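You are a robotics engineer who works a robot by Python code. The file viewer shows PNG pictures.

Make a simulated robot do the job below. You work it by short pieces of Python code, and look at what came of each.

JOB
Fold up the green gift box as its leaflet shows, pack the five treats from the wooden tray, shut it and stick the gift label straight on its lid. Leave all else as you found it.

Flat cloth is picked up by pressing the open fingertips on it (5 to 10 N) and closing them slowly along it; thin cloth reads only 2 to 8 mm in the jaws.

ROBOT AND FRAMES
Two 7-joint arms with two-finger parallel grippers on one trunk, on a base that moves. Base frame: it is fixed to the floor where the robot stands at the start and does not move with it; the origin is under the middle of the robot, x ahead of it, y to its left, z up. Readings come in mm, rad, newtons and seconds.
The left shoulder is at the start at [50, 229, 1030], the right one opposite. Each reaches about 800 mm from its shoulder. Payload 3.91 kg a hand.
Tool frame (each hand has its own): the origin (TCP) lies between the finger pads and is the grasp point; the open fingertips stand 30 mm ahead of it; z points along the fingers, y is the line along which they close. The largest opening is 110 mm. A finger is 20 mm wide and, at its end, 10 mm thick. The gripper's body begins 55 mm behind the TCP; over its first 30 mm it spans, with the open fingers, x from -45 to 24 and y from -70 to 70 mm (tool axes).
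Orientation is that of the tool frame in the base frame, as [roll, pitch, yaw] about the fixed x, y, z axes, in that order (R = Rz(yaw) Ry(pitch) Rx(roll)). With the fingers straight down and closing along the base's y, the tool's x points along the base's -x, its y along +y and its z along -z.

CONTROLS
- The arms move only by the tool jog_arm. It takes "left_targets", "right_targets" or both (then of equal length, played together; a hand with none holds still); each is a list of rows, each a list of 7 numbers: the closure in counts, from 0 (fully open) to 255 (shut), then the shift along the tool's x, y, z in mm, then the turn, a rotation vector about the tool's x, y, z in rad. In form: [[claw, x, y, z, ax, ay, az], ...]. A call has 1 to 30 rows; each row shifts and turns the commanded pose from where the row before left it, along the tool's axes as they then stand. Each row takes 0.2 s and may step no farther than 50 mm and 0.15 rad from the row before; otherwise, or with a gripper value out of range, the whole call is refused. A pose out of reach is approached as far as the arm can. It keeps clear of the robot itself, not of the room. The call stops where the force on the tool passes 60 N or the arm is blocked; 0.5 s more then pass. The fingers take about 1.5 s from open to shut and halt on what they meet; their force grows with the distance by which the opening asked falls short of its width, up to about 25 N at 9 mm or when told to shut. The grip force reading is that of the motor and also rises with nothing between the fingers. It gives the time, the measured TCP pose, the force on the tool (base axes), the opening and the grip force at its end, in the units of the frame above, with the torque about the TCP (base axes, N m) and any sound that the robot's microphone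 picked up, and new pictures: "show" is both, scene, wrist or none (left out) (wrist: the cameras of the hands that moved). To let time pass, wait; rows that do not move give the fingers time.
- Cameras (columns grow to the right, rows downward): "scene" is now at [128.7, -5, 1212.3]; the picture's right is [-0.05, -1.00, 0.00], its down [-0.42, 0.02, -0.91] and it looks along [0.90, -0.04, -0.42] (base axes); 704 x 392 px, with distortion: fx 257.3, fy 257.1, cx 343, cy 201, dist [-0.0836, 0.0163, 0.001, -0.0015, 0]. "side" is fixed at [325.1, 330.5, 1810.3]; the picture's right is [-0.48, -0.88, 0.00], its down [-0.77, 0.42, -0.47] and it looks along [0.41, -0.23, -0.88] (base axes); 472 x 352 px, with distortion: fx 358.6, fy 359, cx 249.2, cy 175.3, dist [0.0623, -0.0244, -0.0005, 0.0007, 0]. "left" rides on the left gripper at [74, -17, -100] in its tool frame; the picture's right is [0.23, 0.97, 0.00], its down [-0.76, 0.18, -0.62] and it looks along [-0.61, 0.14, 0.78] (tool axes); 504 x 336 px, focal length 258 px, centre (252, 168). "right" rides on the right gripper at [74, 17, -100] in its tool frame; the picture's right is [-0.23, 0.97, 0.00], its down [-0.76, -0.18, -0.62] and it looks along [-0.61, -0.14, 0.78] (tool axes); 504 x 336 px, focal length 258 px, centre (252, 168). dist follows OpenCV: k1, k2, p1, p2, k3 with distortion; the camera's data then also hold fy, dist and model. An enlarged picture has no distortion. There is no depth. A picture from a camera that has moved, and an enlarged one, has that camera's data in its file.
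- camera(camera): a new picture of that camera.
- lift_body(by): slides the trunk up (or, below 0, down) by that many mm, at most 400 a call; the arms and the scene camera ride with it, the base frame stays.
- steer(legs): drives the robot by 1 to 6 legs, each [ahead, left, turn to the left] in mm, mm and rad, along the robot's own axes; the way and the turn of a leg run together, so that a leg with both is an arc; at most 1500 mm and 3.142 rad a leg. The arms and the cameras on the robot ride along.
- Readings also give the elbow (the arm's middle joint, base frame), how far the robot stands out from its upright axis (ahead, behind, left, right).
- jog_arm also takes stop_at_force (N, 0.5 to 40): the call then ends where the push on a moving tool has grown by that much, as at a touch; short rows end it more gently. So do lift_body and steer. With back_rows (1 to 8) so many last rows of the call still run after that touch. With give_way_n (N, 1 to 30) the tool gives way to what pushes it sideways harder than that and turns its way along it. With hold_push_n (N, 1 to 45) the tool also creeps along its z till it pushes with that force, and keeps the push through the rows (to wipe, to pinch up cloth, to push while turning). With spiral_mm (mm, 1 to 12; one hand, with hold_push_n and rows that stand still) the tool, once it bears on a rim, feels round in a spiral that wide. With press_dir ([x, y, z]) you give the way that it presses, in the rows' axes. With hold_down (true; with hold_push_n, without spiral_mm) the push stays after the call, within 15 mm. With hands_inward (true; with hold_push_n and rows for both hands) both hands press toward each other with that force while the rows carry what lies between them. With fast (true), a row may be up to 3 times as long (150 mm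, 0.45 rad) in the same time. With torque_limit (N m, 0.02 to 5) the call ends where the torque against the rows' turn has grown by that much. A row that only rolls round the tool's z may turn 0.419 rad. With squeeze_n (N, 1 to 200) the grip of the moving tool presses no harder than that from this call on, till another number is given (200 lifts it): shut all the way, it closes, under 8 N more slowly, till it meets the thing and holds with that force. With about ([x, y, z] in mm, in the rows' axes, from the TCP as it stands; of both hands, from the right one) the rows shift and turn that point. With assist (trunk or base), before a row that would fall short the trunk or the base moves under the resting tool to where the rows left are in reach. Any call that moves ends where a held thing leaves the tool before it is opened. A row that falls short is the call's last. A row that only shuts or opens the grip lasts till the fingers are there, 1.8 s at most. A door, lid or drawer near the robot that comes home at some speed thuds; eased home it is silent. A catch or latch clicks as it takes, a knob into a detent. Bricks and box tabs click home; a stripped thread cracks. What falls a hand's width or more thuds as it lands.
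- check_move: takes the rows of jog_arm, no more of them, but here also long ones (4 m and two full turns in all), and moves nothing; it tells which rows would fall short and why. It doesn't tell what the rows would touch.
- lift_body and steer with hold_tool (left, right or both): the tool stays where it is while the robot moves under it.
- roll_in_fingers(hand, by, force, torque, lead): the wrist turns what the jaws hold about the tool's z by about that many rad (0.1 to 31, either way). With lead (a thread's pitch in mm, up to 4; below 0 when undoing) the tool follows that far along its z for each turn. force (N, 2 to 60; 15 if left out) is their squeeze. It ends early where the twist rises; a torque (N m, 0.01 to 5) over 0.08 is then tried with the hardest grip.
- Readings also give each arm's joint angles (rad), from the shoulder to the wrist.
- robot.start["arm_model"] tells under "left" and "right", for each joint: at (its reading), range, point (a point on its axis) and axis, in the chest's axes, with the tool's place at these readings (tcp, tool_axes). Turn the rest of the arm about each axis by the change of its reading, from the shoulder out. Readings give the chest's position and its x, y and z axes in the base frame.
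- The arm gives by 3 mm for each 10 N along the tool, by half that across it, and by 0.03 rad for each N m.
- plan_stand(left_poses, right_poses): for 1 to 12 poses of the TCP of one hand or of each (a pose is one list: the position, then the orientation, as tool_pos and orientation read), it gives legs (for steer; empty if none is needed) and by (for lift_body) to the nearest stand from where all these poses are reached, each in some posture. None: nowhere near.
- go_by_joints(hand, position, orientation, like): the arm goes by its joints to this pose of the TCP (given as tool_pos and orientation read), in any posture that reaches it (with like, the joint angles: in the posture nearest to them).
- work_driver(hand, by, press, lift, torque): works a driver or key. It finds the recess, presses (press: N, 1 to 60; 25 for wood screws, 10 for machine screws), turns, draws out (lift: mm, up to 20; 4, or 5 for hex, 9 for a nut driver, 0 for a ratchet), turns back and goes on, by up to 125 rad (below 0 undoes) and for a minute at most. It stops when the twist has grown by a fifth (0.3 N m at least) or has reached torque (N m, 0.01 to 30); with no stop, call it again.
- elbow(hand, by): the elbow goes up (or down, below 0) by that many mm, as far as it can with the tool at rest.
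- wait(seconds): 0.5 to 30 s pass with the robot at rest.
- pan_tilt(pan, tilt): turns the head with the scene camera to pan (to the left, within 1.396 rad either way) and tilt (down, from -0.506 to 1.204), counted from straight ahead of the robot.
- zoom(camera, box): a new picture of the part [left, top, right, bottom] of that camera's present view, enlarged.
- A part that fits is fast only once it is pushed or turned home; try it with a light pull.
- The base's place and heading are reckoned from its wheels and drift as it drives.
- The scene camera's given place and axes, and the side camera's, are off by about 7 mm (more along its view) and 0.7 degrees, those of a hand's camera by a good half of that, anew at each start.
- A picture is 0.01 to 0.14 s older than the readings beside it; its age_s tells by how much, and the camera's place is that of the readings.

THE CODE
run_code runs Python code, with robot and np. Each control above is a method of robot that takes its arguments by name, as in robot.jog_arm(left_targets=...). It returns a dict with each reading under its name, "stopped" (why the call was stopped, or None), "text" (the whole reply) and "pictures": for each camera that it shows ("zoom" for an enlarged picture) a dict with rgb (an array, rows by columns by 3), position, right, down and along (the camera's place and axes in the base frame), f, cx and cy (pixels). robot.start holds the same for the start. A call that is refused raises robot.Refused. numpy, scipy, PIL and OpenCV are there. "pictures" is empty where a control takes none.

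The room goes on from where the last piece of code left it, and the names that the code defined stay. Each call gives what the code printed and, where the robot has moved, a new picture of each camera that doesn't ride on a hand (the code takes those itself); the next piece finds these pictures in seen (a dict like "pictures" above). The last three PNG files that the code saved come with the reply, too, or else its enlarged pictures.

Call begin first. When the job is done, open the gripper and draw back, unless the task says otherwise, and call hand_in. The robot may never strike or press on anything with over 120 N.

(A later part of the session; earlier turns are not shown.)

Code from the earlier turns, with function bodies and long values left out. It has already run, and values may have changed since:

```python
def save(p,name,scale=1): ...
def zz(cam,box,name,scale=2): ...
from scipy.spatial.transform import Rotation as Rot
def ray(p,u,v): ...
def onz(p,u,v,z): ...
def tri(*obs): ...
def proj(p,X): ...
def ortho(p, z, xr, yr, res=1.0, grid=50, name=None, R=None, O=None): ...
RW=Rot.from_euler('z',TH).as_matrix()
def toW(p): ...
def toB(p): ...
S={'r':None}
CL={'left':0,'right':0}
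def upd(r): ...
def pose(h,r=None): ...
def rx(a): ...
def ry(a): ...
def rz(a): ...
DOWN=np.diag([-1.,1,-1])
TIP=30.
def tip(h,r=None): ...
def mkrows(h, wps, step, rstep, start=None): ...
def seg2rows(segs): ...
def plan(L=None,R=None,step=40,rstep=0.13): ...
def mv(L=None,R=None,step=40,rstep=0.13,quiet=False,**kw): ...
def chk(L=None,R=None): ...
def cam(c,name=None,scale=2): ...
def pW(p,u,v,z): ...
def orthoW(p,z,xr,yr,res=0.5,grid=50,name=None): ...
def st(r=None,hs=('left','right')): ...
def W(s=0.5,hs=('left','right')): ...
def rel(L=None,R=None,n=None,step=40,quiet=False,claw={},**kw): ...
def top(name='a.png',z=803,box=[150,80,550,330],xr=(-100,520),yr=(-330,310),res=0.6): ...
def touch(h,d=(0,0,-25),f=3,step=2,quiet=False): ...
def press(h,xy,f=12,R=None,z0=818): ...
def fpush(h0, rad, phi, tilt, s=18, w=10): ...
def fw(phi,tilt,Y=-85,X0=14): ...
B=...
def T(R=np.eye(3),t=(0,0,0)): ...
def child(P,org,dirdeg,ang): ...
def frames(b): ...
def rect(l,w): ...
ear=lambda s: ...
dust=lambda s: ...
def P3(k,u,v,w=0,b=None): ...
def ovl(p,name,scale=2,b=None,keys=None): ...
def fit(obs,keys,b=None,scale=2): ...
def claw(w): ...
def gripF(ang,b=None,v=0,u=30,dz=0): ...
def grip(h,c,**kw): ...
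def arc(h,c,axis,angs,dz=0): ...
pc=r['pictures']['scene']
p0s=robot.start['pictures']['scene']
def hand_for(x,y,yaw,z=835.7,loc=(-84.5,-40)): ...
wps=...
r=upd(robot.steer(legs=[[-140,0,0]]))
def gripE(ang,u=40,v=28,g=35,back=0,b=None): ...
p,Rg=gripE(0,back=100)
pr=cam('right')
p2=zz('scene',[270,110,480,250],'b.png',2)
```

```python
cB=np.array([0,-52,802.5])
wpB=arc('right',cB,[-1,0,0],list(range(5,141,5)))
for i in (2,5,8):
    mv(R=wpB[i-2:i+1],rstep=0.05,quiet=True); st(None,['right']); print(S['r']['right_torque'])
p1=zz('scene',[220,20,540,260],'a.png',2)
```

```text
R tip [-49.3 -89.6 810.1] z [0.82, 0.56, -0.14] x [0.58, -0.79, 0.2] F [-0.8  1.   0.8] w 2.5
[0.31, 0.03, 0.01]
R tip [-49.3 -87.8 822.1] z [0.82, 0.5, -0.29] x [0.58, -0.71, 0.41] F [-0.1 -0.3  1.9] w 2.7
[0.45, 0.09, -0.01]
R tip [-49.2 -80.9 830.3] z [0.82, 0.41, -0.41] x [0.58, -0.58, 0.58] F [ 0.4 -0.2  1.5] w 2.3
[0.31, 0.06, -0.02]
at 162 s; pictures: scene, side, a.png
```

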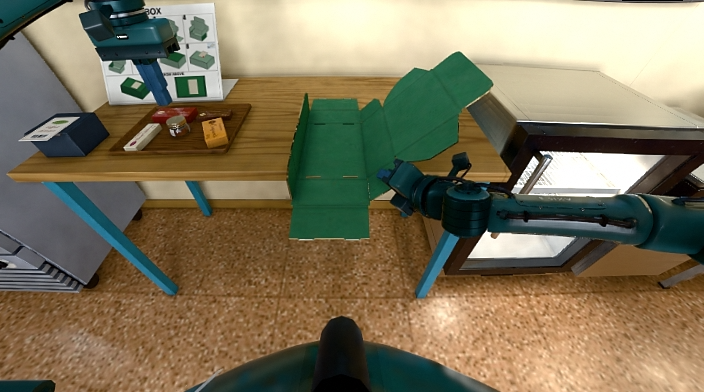

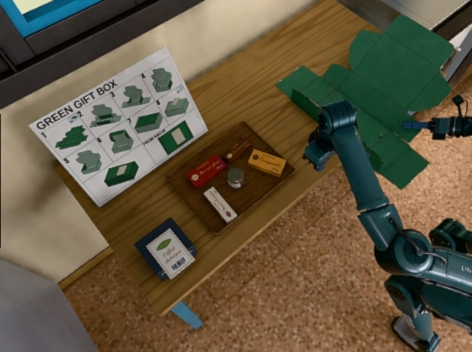

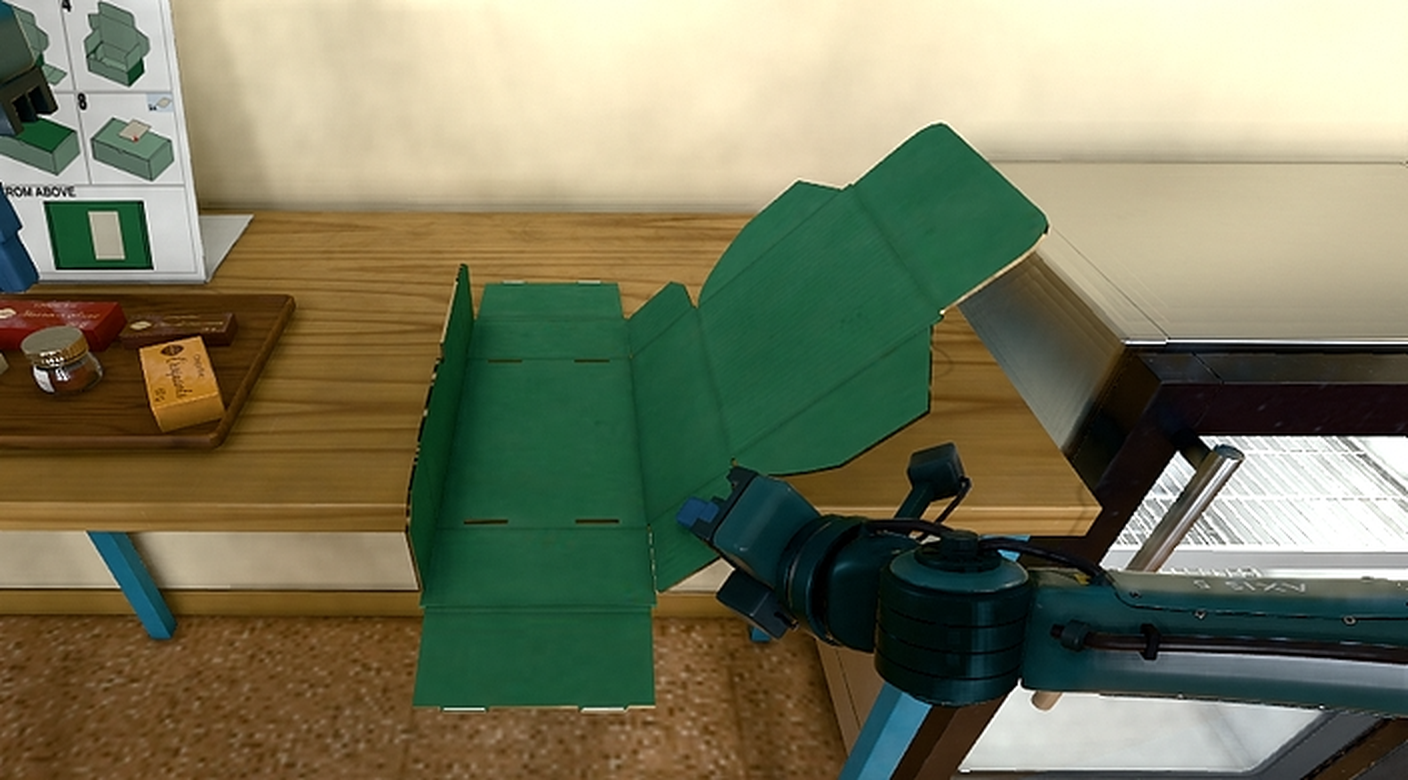

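```python
mv(R=wpB[9:18],rstep=0.05); print(S['r']['right_torque'],S['r']['right_joint angles'])
mv(R=wpB[18:24],rstep=0.05); print(S['r']['right_torque'],S['r']['right_joint angles'])
mv(R=wpB[24:26]+arc('right',cB,[-1,0,0],[12]),rstep=0.05); W(1,['right']); print(S['r']['right_torque'],S['r']['right_joint angles'])
p1=zz('scene',[220,20,540,260],'a.png',2)
mv(R=wpB[24:16:-1],rstep=0.1); W(0.5,['right']); print(S['r']['right_torque'])
grip('right',claw(24)); W(1.5,['right'])
p2=zz('scene',[220,20,540,260],'b.png',2)
pr=cam('right','c.png')
```

```text
R tip [-50.1 -53.1 841.2] z [0.82, -0.0, -0.58] x [0.58, 0.01, 0.82] F [-0.1  0.1  0.9] w 2.3
[0.24, 0.11, 0.02] [1.672, 0.436, -1.897, 2.039, 0.553, -1.426, -1.321]
R tip [-48.9 -32.  836.8] z [0.82, -0.29, -0.5] x [0.58, 0.41, 0.71] F [ 0.1 -0.9  1.1] w 2.4
[0.17, -0.02, -0.06] [1.726, 0.113, -1.998, 1.824, 0.71, -1.691, -1.595]
R tip [-49.2 -27.4 832.2] z [0.82, -0.38, -0.43] x [0.58, 0.55, 0.61] F [ 0.4 -1.5  0.9] w 2.4
R tip [-49.1 -27.2 832.3] z [0.82, -0.39, -0.43] x [0.57, 0.55, 0.61] F [ 0.2 -1.2  0.9] w 2.4
[0.13, 0.01, -0.05] [1.721, -0.007, -2.059, 1.719, 0.747, -1.772, -1.709]
R tip [-50.1 -52.7 841.3] z [0.82, 0.01, -0.58] x [0.58, 0.01, 0.82] F [-0.2 -1.2 -1.1] w 2.4
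R tip [-50.2 -52.6 841.1] z [0.81, 0.0, -0.58] x [0.58, 0.01, 0.81] F [-0.  -0.5  0.4] w 2.4
[0.11, -0.26, 0.02]
R tip [-50.2 -52.6 841.1] z [0.81, 0.0, -0.58] x [0.58, 0.01, 0.81] F [-1.3 -0.   0.6] w 24.3
at 176 s; pictures: scene, side, a.png, b.png, c.png
```

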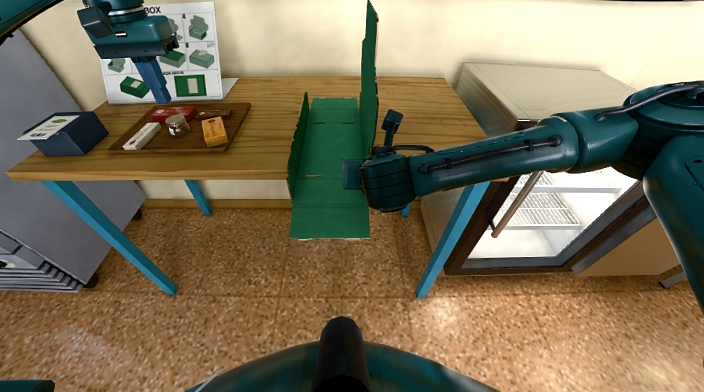

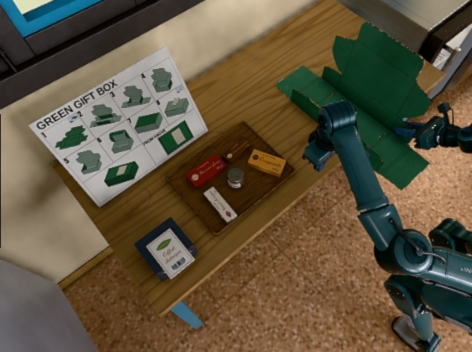

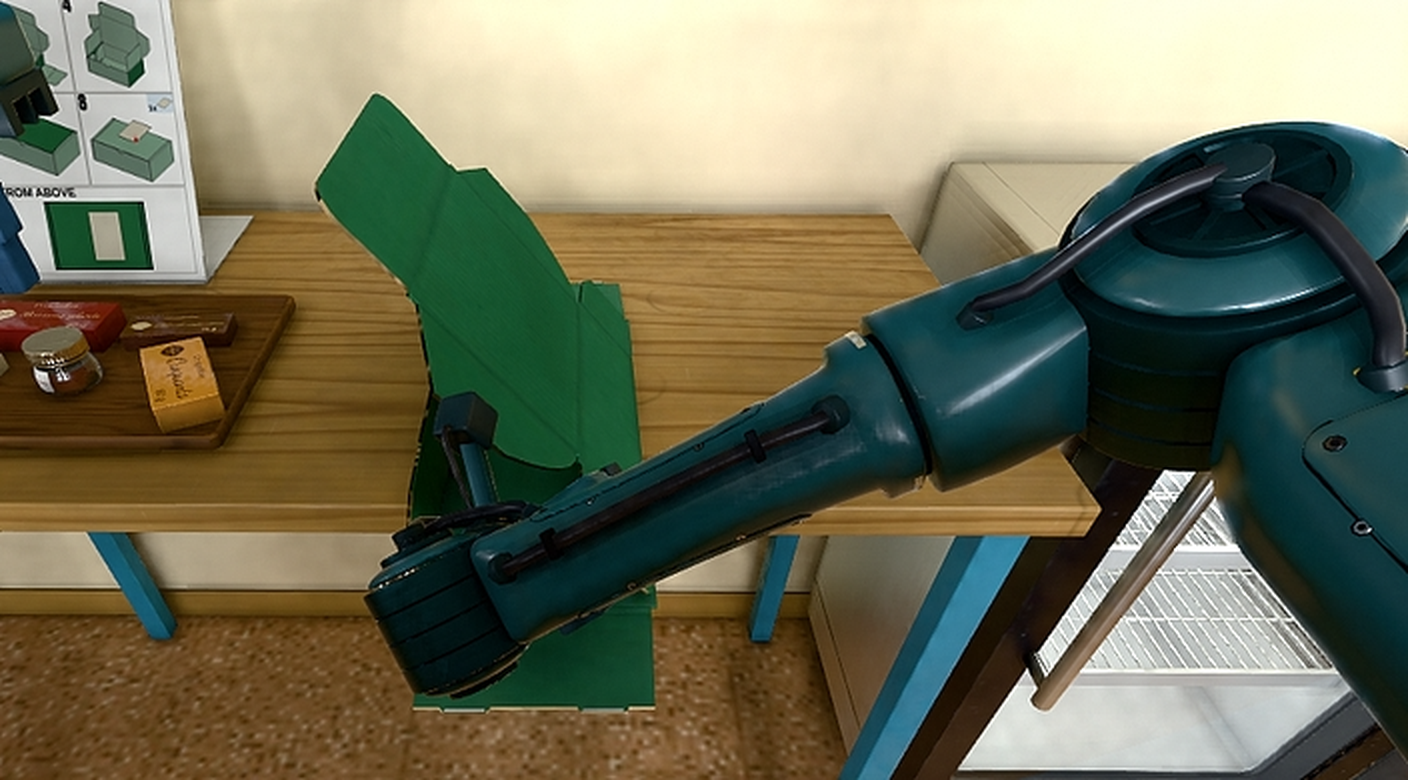

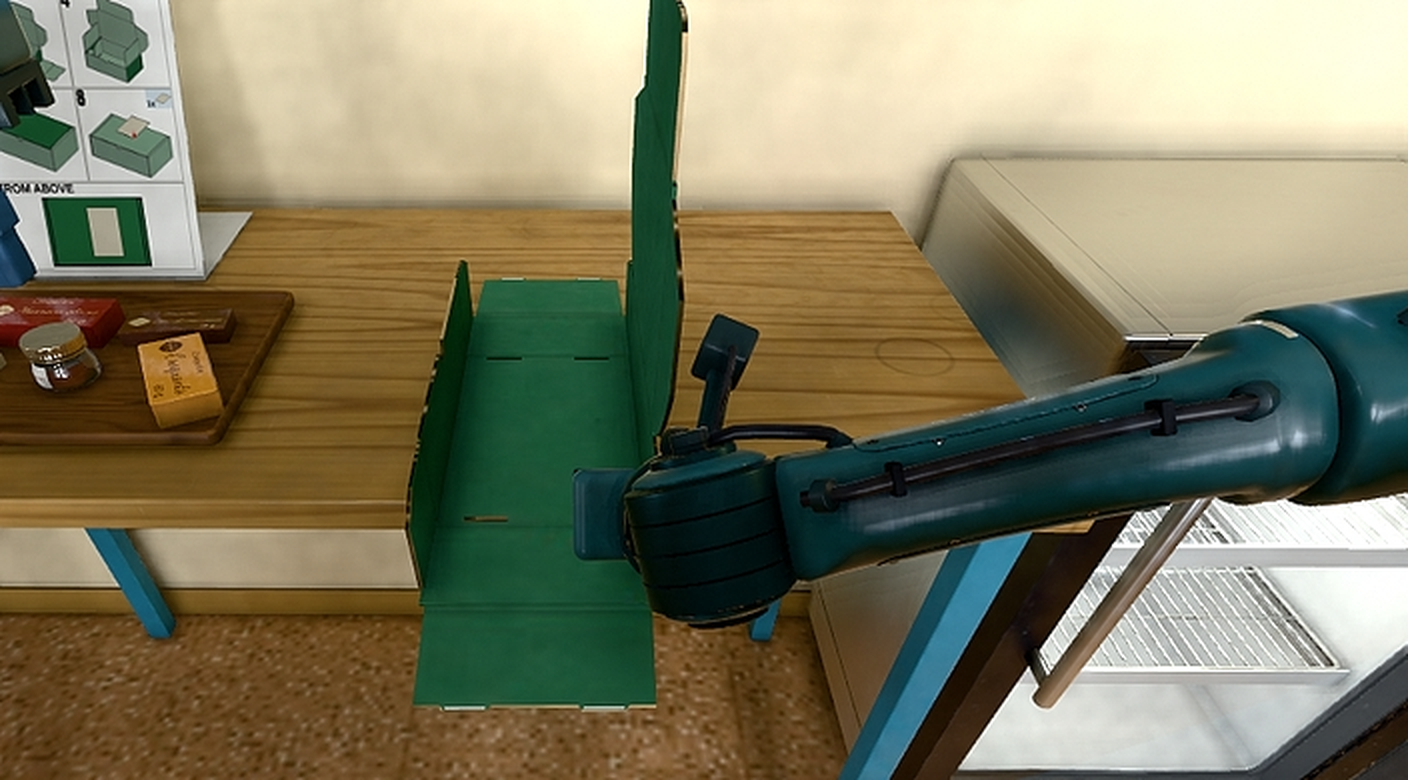

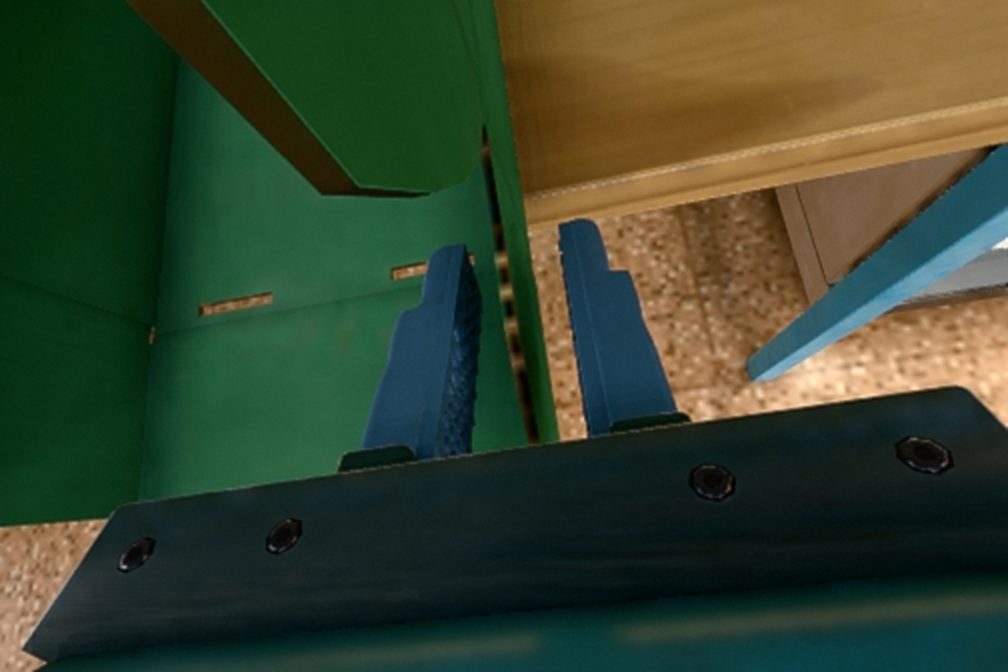

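```python
t=tip('right'); Rg=pose('right')[1]
mv(R=[(t-Rg[:,2]*90,Rg)],step=15,quiet=True)
mv(R=[([-160,-200,930],Rg),([-150,-330,960],DOWN)],L=[([-50,280,980],DOWN),([-90,200,950],DOWN)])
r=upd(robot.steer(legs=[[160,0,0]])); st(); print(toW(r['chest position']),r['right_joint angles'])
mv(L=[([75,106,905],DOWN,claw(40))])
B.update(Bk=90)
pl=cam('left'); ovl(pl,'a.png')
p2=zz('scene',[200,20,540,340],'b.png',2); ovl(p2,'b.png')
```

```text
L tip [-43.2 291.6 979.4] z [0.0, -0.0, -1.0] x [-1.0, -0.0, 0.0] F [ 0.7  0.3 -0.4] w 0.2
R tip [-142.6 -138.   913.4] z [0.81, 0.01, -0.58] x [0.58, 0.01, 0.81] F [-0.2 -0.3  0. ] w 24.3
  >> ['right hand out of reach, approached as far as the arm can: row 3 (row 3: joint 4 at its end (1 is at the shoul']
L tip [116.4 292.7 981.1] z [0.0, -0.0, -1.0] x [-1.0, -0.0, -0.0] F [0.1 0.1 0.4] w 0.2
R tip [  16.5 -138.2  915. ] z [0.81, 0.0, -0.58] x [0.58, 0.01, 0.81] F [-0.7  0.5  0.1] w 24.3
[-421.6    2.4 1027.5] [1.876, 0.801, -1.803, 2.512, 0.744, -1.55, -1.379]
L tip [ 75.7 105.9 903.5] z [0.0, -0.0, -1.0] x [-1.0, -0.0, 0.0] F [ 1.   0.6 -0.2] w 40.3
at 182 s; pictures: scene, side, a.png, b.png
```

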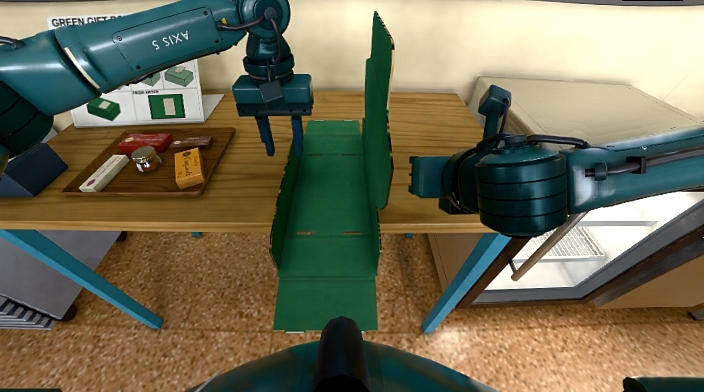

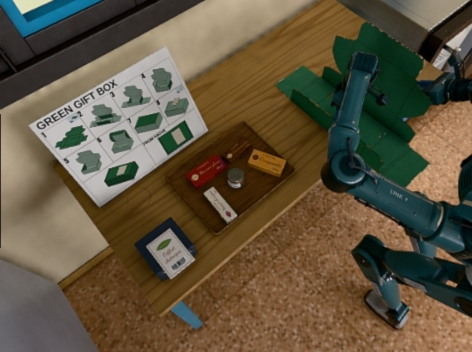

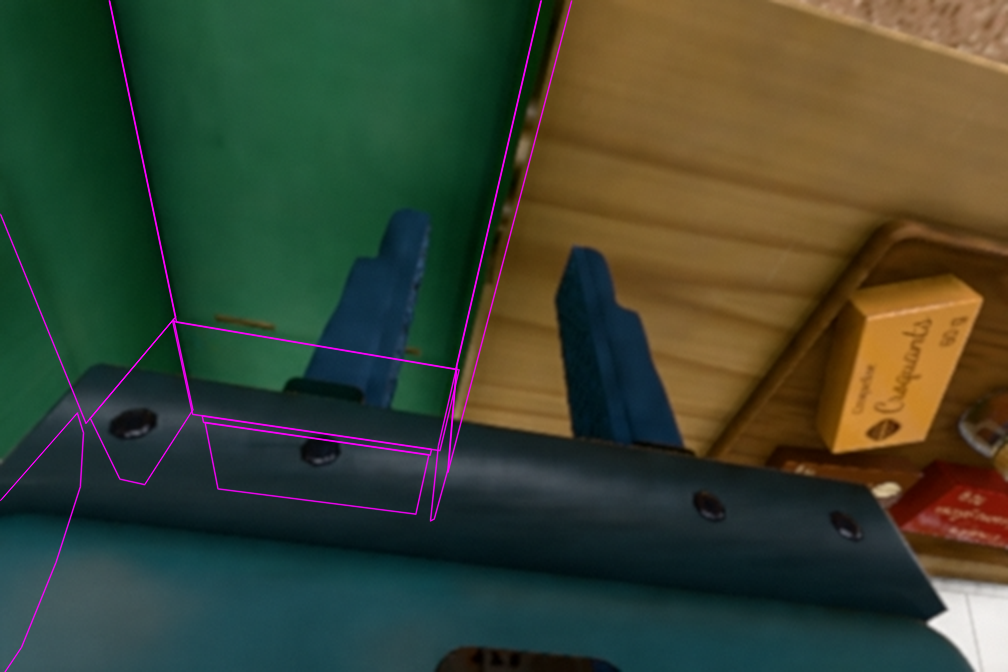

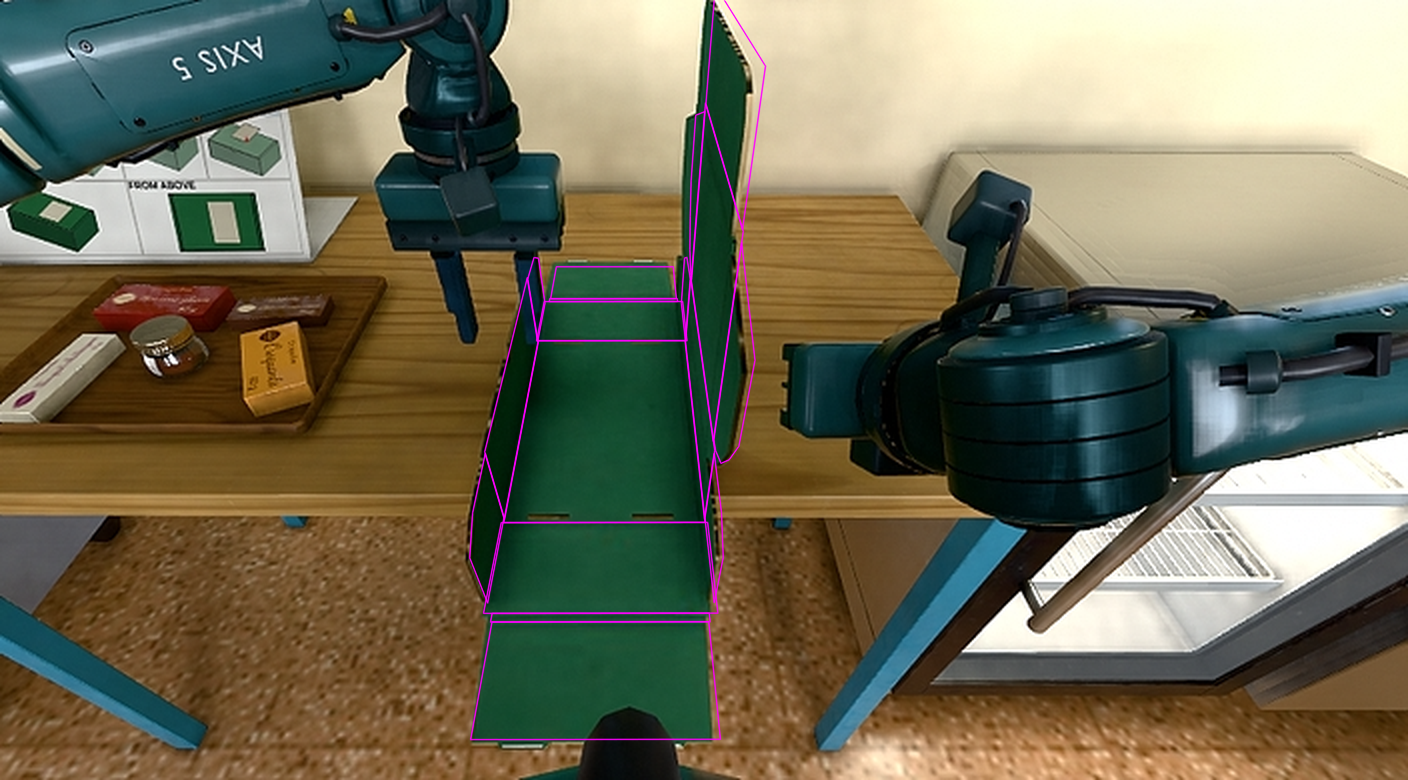

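```python
_mv=mv
def mv(L=None,R=None,step=40,rstep=0.13,quiet=False,soft=False,**kw):
    rows,n=plan(L,R,step,rstep)
    for i in range(0,n,30):
        r=upd(robot.jog_arm(**{h+'_targets':v[i:i+30] for h,v in rows.items()},**kw))
        for h in rows: CL[h]=rows[h][i:i+30][-1][0]
        bad='out of reach' in r['text'] or (r['stopped'] and 'stop_at_force' not in kw)
        if bad and not soft:
            st(r,list(rows)); print([l for l in r['text'].split('\n') if 'out of reach' in l or 'stopped' in l]); raise RuntimeError('move fell short')
        if r['stopped']: break
    if not quiet or r['stopped']: st(r,list(rows))
    return r
mv(R=[([30,-220,920],),([40,-340,950],DOWN)])
print(S['r']['right_joint angles'])
mv(L=[([135,105,903],DOWN),([135,105,835],DOWN)],step=10,stop_at_force=5)
grip('left',255); W(0.5,['left'])
def lhand_for(x,y,yaw,z=836,loc=(-79,42)):
    Q=rz(yaw); p=Q@np.array([loc[0],loc[1],0])+[x,y,z]; return (p,rz(yaw+90)@DOWN)
wps=[lhand_for(*a) for a in [(92,18,-78),(90,5,-64),(86,-10,-50),(80,-22,-36),(72,-28,-24),(62,-30,-12),(52,-30,0)]]
chk(L=wps)
```

```text
R tip [  19.9 -145.8  915.7] z [0.82, 0.0, -0.58] x [0.58, 0.01, 0.82] F [-0.1  0.1  0.1] w 24.3
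  >> ['right hand out of reach, approached as far as the arm can: row 1 (row 1: joint 4 at its end (1 is at the shoul']
['right hand out of reach, approached as far as the arm can: row 1 (row 1: joint 4 at its end (1 is at the shoulder); short by 19.0 mm and 0.0 rad)']
Traceback (most recent call last):
  File "code35", line 13, in <module>
    mv(R=[([30,-220,920],),([40,-340,950],DOWN)])
    ~~^^^^^^^^^^^^^^^^^^^^^^^^^^^^^^^^^^^^^^^^^^^
  File "code35", line 9, in mv
    st(r,list(rows)); print([l for l in r['text'].split('\n') if 'out of reach' in l or 'stopped' in l]); raise RuntimeError('move fell short')
                                                                                                          ^^^^^^^^^^^^^^^^^^^^^^^^^^^^^^^^^^^^^
RuntimeError: move fell short
at 183 s; pictures: scene, side
```

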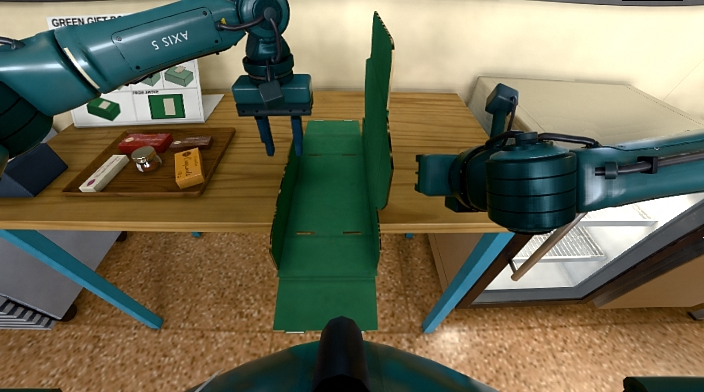

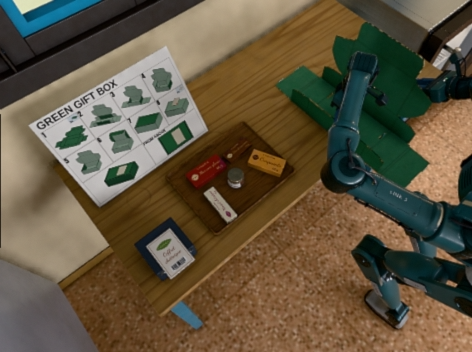

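```python
R180=rz(180)@DOWN
w=[([90,-170,915],),([110,-260,915],),([60,-330,950],R180)]
chk(R=w); mv(R=w); print(S['r']['right_joint angles'])
def goj(h,t,R,like=None):
    p=toB(np.array(t,float)-R[:,2]*TIP); o=Rot.from_matrix(RW@R).as_euler('xyz')
    kw={} if like is None else {'like':like}
    r=upd(robot.go_by_joints(hand=h,position=p.tolist(),orientation=o.tolist(),**kw)); st(r,[h]); print(r[h+'_joint angles']); return r
chk(R=[(None,rz(-90)@DOWN),(None,DOWN)])
```

```text
every row is in reach
R tip [  59.4 -331.3  950.1] z [-0.01, 0.0, -1.0] x [1.0, -0.0, -0.01] F [-0.1 -0.5 -0.5] w 24.3
[2.049, 0.97, -1.803, 1.534, 1.838, -1.751, -2.58]
right hand would fall short: row 1, 2, 3, 4 (row 1: joint 7 at its end (1 is at the shoulder); short by 0.0 mm and 0.314 rad; another posture of the arm reaches the last pose; with assist the robot looks for a place from which the rows are in reach)
at 187 s; pictures: scene, side
```

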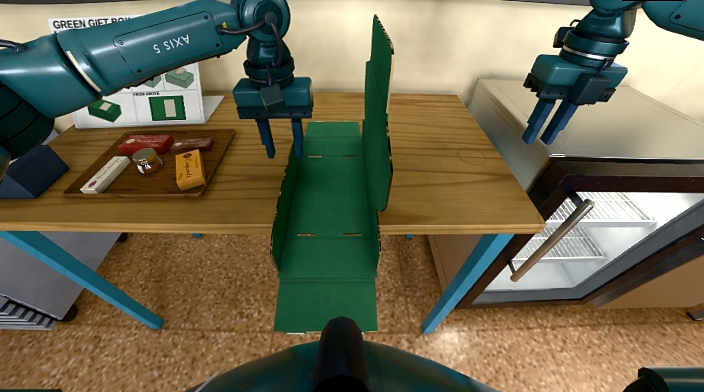

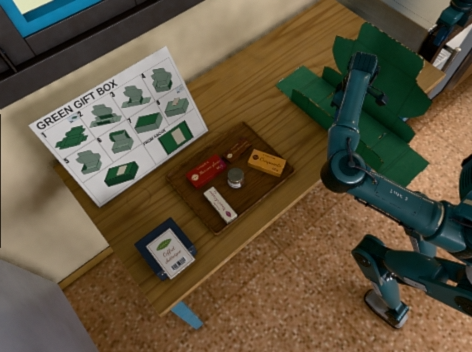

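```python
mv(R=[(None,rz(90)@DOWN),([20,-350,950],DOWN,255)])
print(S['r']['right_joint angles'])
mv(L=[([135,105,903],DOWN),([135,105,835],DOWN)],step=10,stop_at_force=5)
grip('left',255); W(0.5,['left'])
def lhand_for(x,y,yaw,z=836,loc=(-79,42)):
    Q=rz(yaw); p=Q@np.array([loc[0],loc[1],0])+[x,y,z]; return (p,rz(yaw+90)@DOWN)
wps=[lhand_for(*a) for a in [(92,18,-78),(90,5,-64),(86,-10,-50),(80,-22,-36),(72,-28,-24),(62,-30,-12),(52,-30,0)]]
chk(L=wps)
```

```text
R tip [  21.  -350.1  950.1] z [0.0, -0.01, -1.0] x [-1.0, -0.0, -0.0] F [-0.3 -0.  -1.2] w 0.1
[2.279, 1.079, -2.046, 1.698, 1.899, -1.695, 0.562]
L tip [134.4 104.6 834.4] z [0.0, -0.0, -1.0] x [-1.0, -0.0, 0.0] F [0.3 0.  0. ] w 40.3
L tip [134.4 104.7 834.4] z [0.0, -0.0, -1.0] x [-1.0, -0.0, 0.0] F [1.1 0.9 0.9] w 2.4
every row is in reach
at 199 s; pictures: scene, side
```

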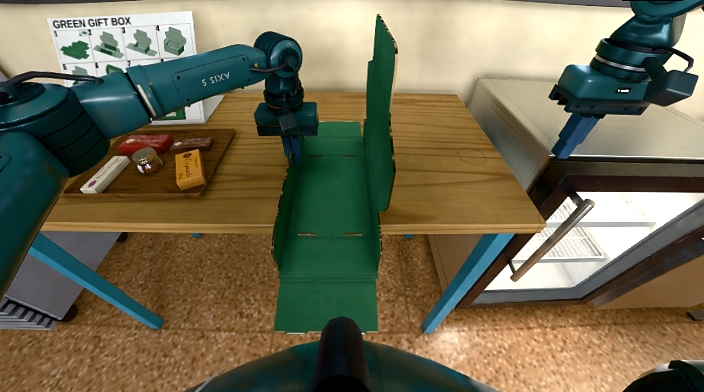

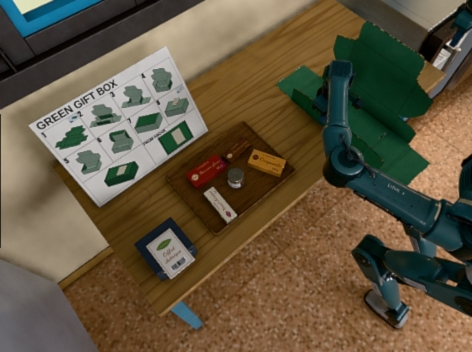

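```python
wps=[lhand_for(*a,z=835.3) for a in [(92,18,-78),(90,5,-64),(86,-10,-50),(80,-24,-36),(72,-34,-24),(62,-40,-12),(52,-40,0)]]
mv(L=wps,rstep=0.05,step=15)
B.update(x=52,y=-40,yaw=0,F=90,Bk=90)
p2=zz('scene',[170,10,570,300],'b.png',2); ovl(p2,'b.png')
```

```text
L tip [-27.1   2.6 835.2] z [-0.0, -0.0, -1.0] x [-0.0, -1.0, 0.0] F [-0.6 -0.7 -0.4] w 2.4
at 207 s; pictures: scene, side, b.png
```

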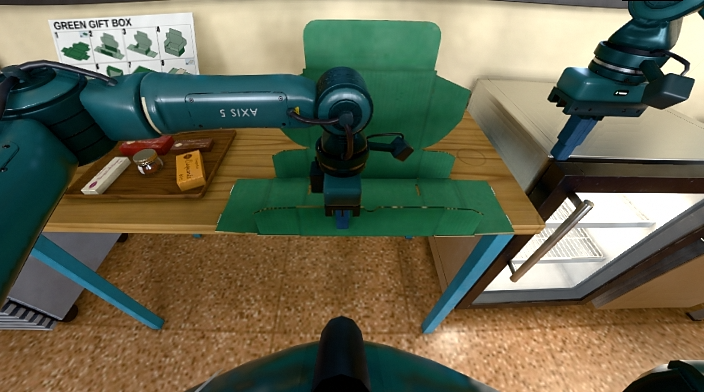

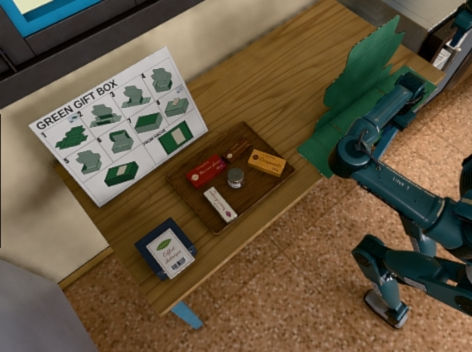

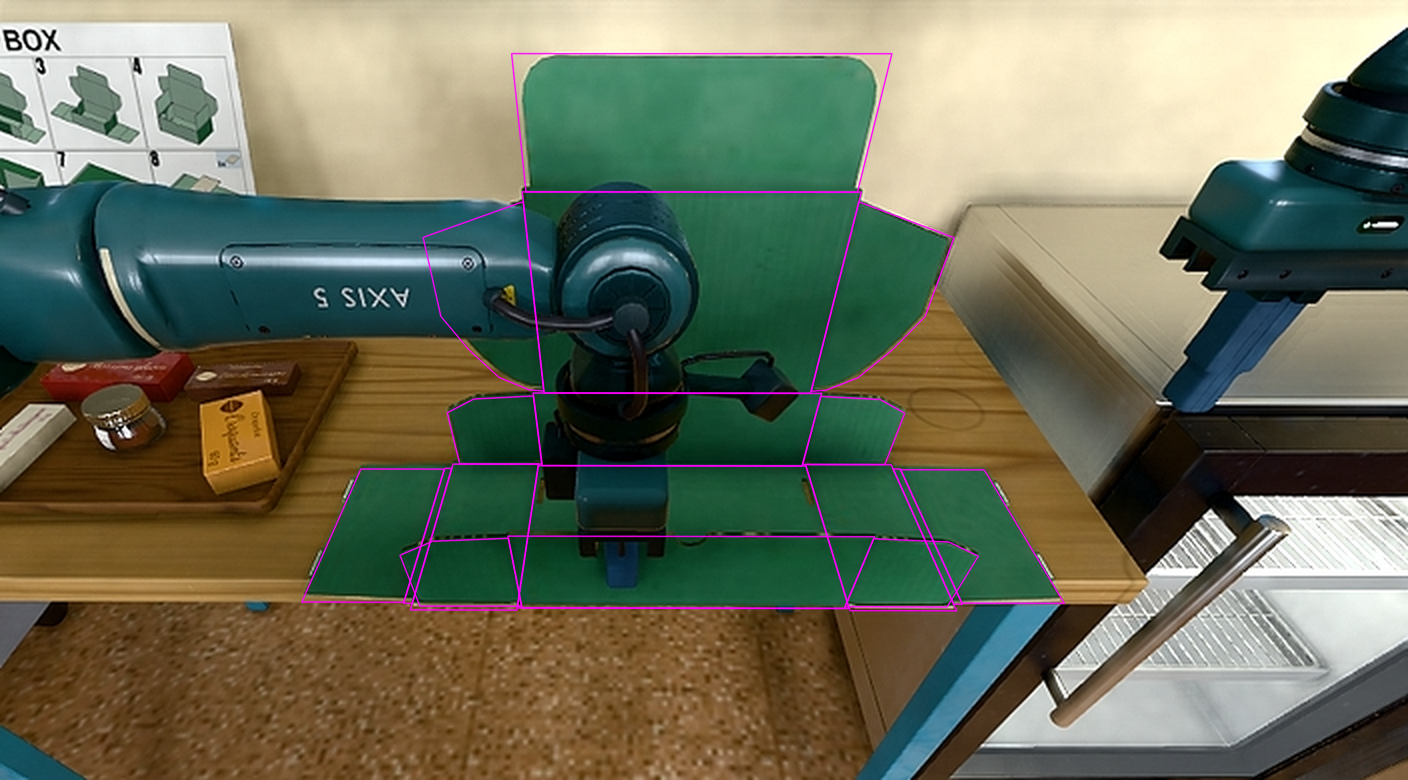

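```python
def earpt(side,fb,al,r=57,lean=48,z=843,gap=0):
    s=1 if side=='L' else -1; f=-1 if fb=='F' else 1
    a=np.radians(al); e=np.array([-f*np.sin(a),s*np.cos(a)]); n=np.array([f*np.cos(a),s*np.sin(a)])
    q=np.array([f*79,s*119])+r*e+(10*abs(np.cos(a))+6*np.sin(a)+1.5+gap)*n
    Q=rz(B['yaw']); return (Q@np.array([q[0],q[1],0])+[B['x'],B['y'],z], Q@rx(-s*lean)@DOWN)
p,Rl=earpt('R','B',0,gap=10)
w=[(p+[-40,-90,70],Rl),(p+[0,-70,30],Rl),(p,Rl)]+[earpt('R','B',a) for a in (0,45,90,135)]
chk(R=w)
p2,_=earpt('R','F',0,gap=10)
chk(R=[(p2+[0,-70,30],Rl),(p2,Rl)]+[earpt('R','F',a) for a in (0,45,90,135)])
```

```text
every row is in reach
every row is in reach
at 207 s; pictures: scene, side
```

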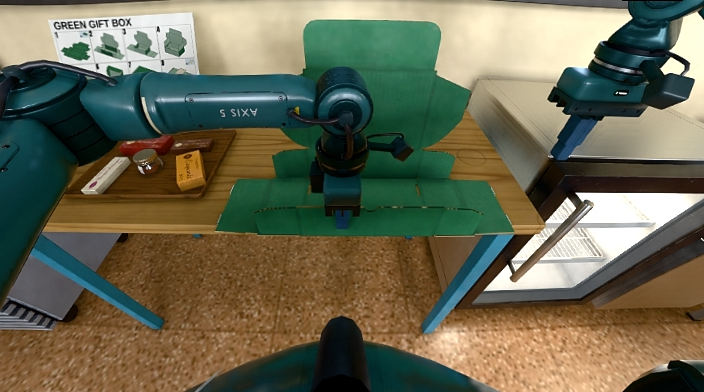

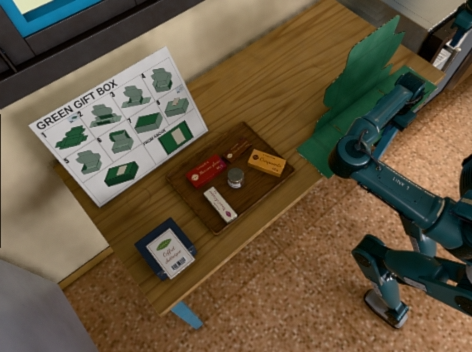

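```python
Xf,e=tri((seen['scene'],483,79),(pc,934/2,558/2),(p1,220+955/2*320/704,None) if False else (p0s,1030/2,300/2)) if False else tri((seen['scene'],551,158),(p1,1125/2,343/2))
print(toW(Xf),e)
mv(R=w[:2]); print(toW(S['r']['right_elbow']))
mv(R=w[2:3],step=10,stop_at_force=4)
p2=zz('scene',[330,60,600,260],'b.png',2)
```

```text
[ 133.6 -453.1  865.3] [0.7, 0.7]
R tip [ 151.8 -285.   874.2] z [-0.0, 0.74, -0.67] x [-1.0, -0.0, 0.0] F [-0.5  0.5 -0.5] w 0.1
[-147.6 -443.7 1038.9]
R tip [ 152.9 -215.7  840.6] z [-0.0, 0.74, -0.67] x [-1.0, 0.0, 0.0] F [0.6 0.1 0.7] w 0.1
at 213 s; pictures: scene, side, b.png
```

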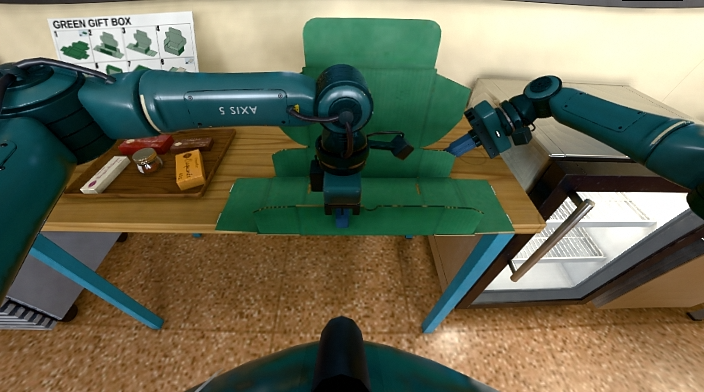

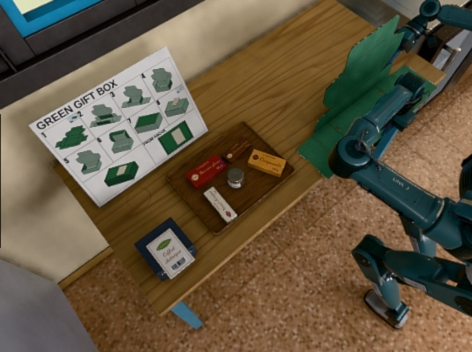

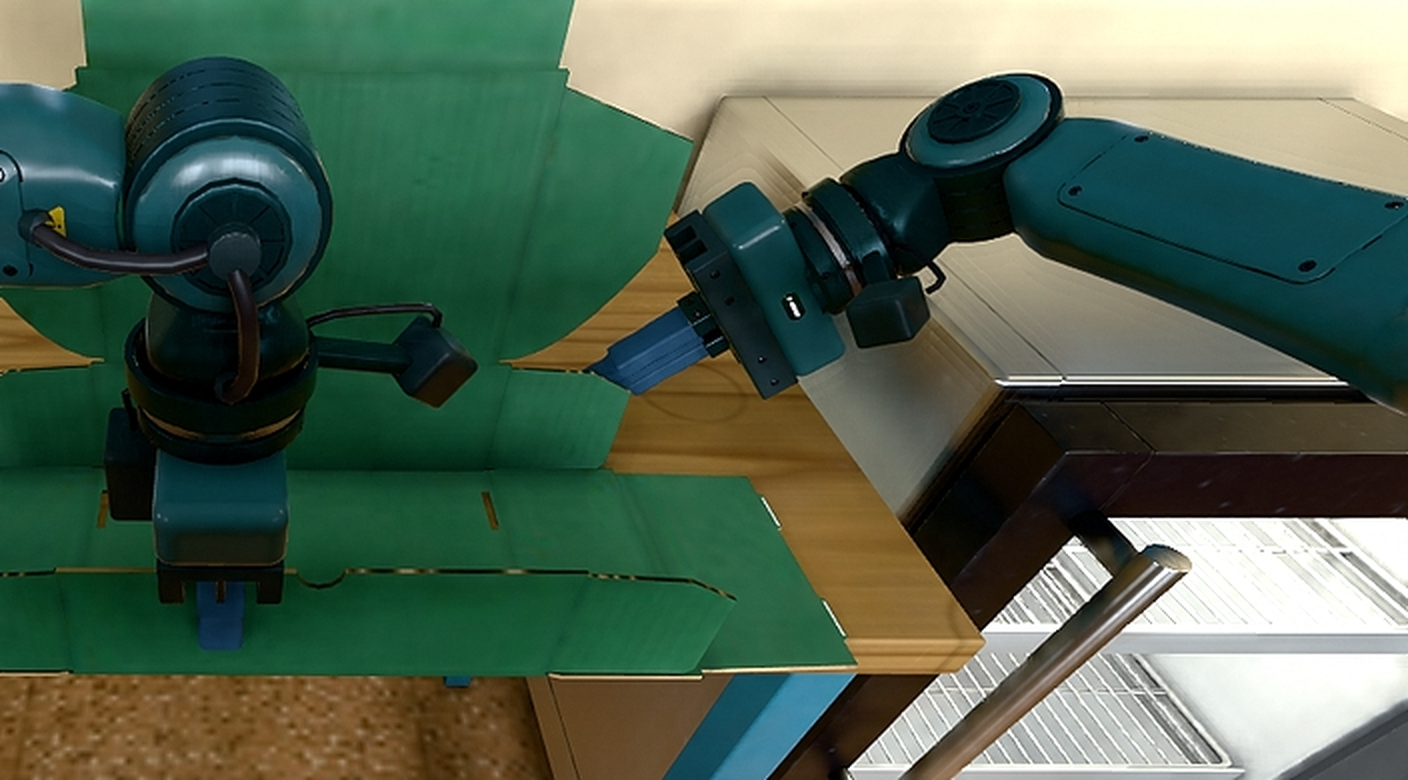

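```python
mv(R=[earpt('R','B',a) for a in range(0,61,10)],step=6)
p1=zz('scene',[330,60,600,260],'a.png',2)
mv(R=[earpt('R','B',a) for a in list(range(70,131,10))+[135]],step=6); W(0.5)
p2=zz('scene',[330,60,600,260],'b.png',2)
mv(R=[earpt('R','B',a) for a in (120,105,90)]+[(tip('right')+[0,-110,20],)],step=10)
p3=zz('scene',[330,60,600,260],'c.png',2)
```

```text
R tip [  93.  -203.5  848.6] z [0.03, 0.74, -0.67] x [-1.0, 0.02, -0.02] F [13.2 -8.8  6.2] w 0.1
R tip [  78.5 -130.8  847.3] z [-0.0, 0.75, -0.67] x [-1.0, -0.01, -0.0] F [  8.9 -13.1   9.6] w 0.1
L tip [-31.4   5.7 834.9] z [-0.03, 0.02, -1.0] x [-0.02, -1.0, -0.01] F [-11.6  13.    0.9] w 3.9
R tip [  80.9 -129.8  846.2] z [-0.0, 0.75, -0.67] x [-1.0, -0.01, 0.0] F [  9.2 -11.1   9.2] w 0.1
R tip [  78.  -233.6  859.9] z [-0.02, 0.74, -0.67] x [-1.0, -0.01, 0.01] F [-0.1  0.6  1.1] w 0.1
at 223 s; pictures: scene, side, a.png, b.png, c.png
```

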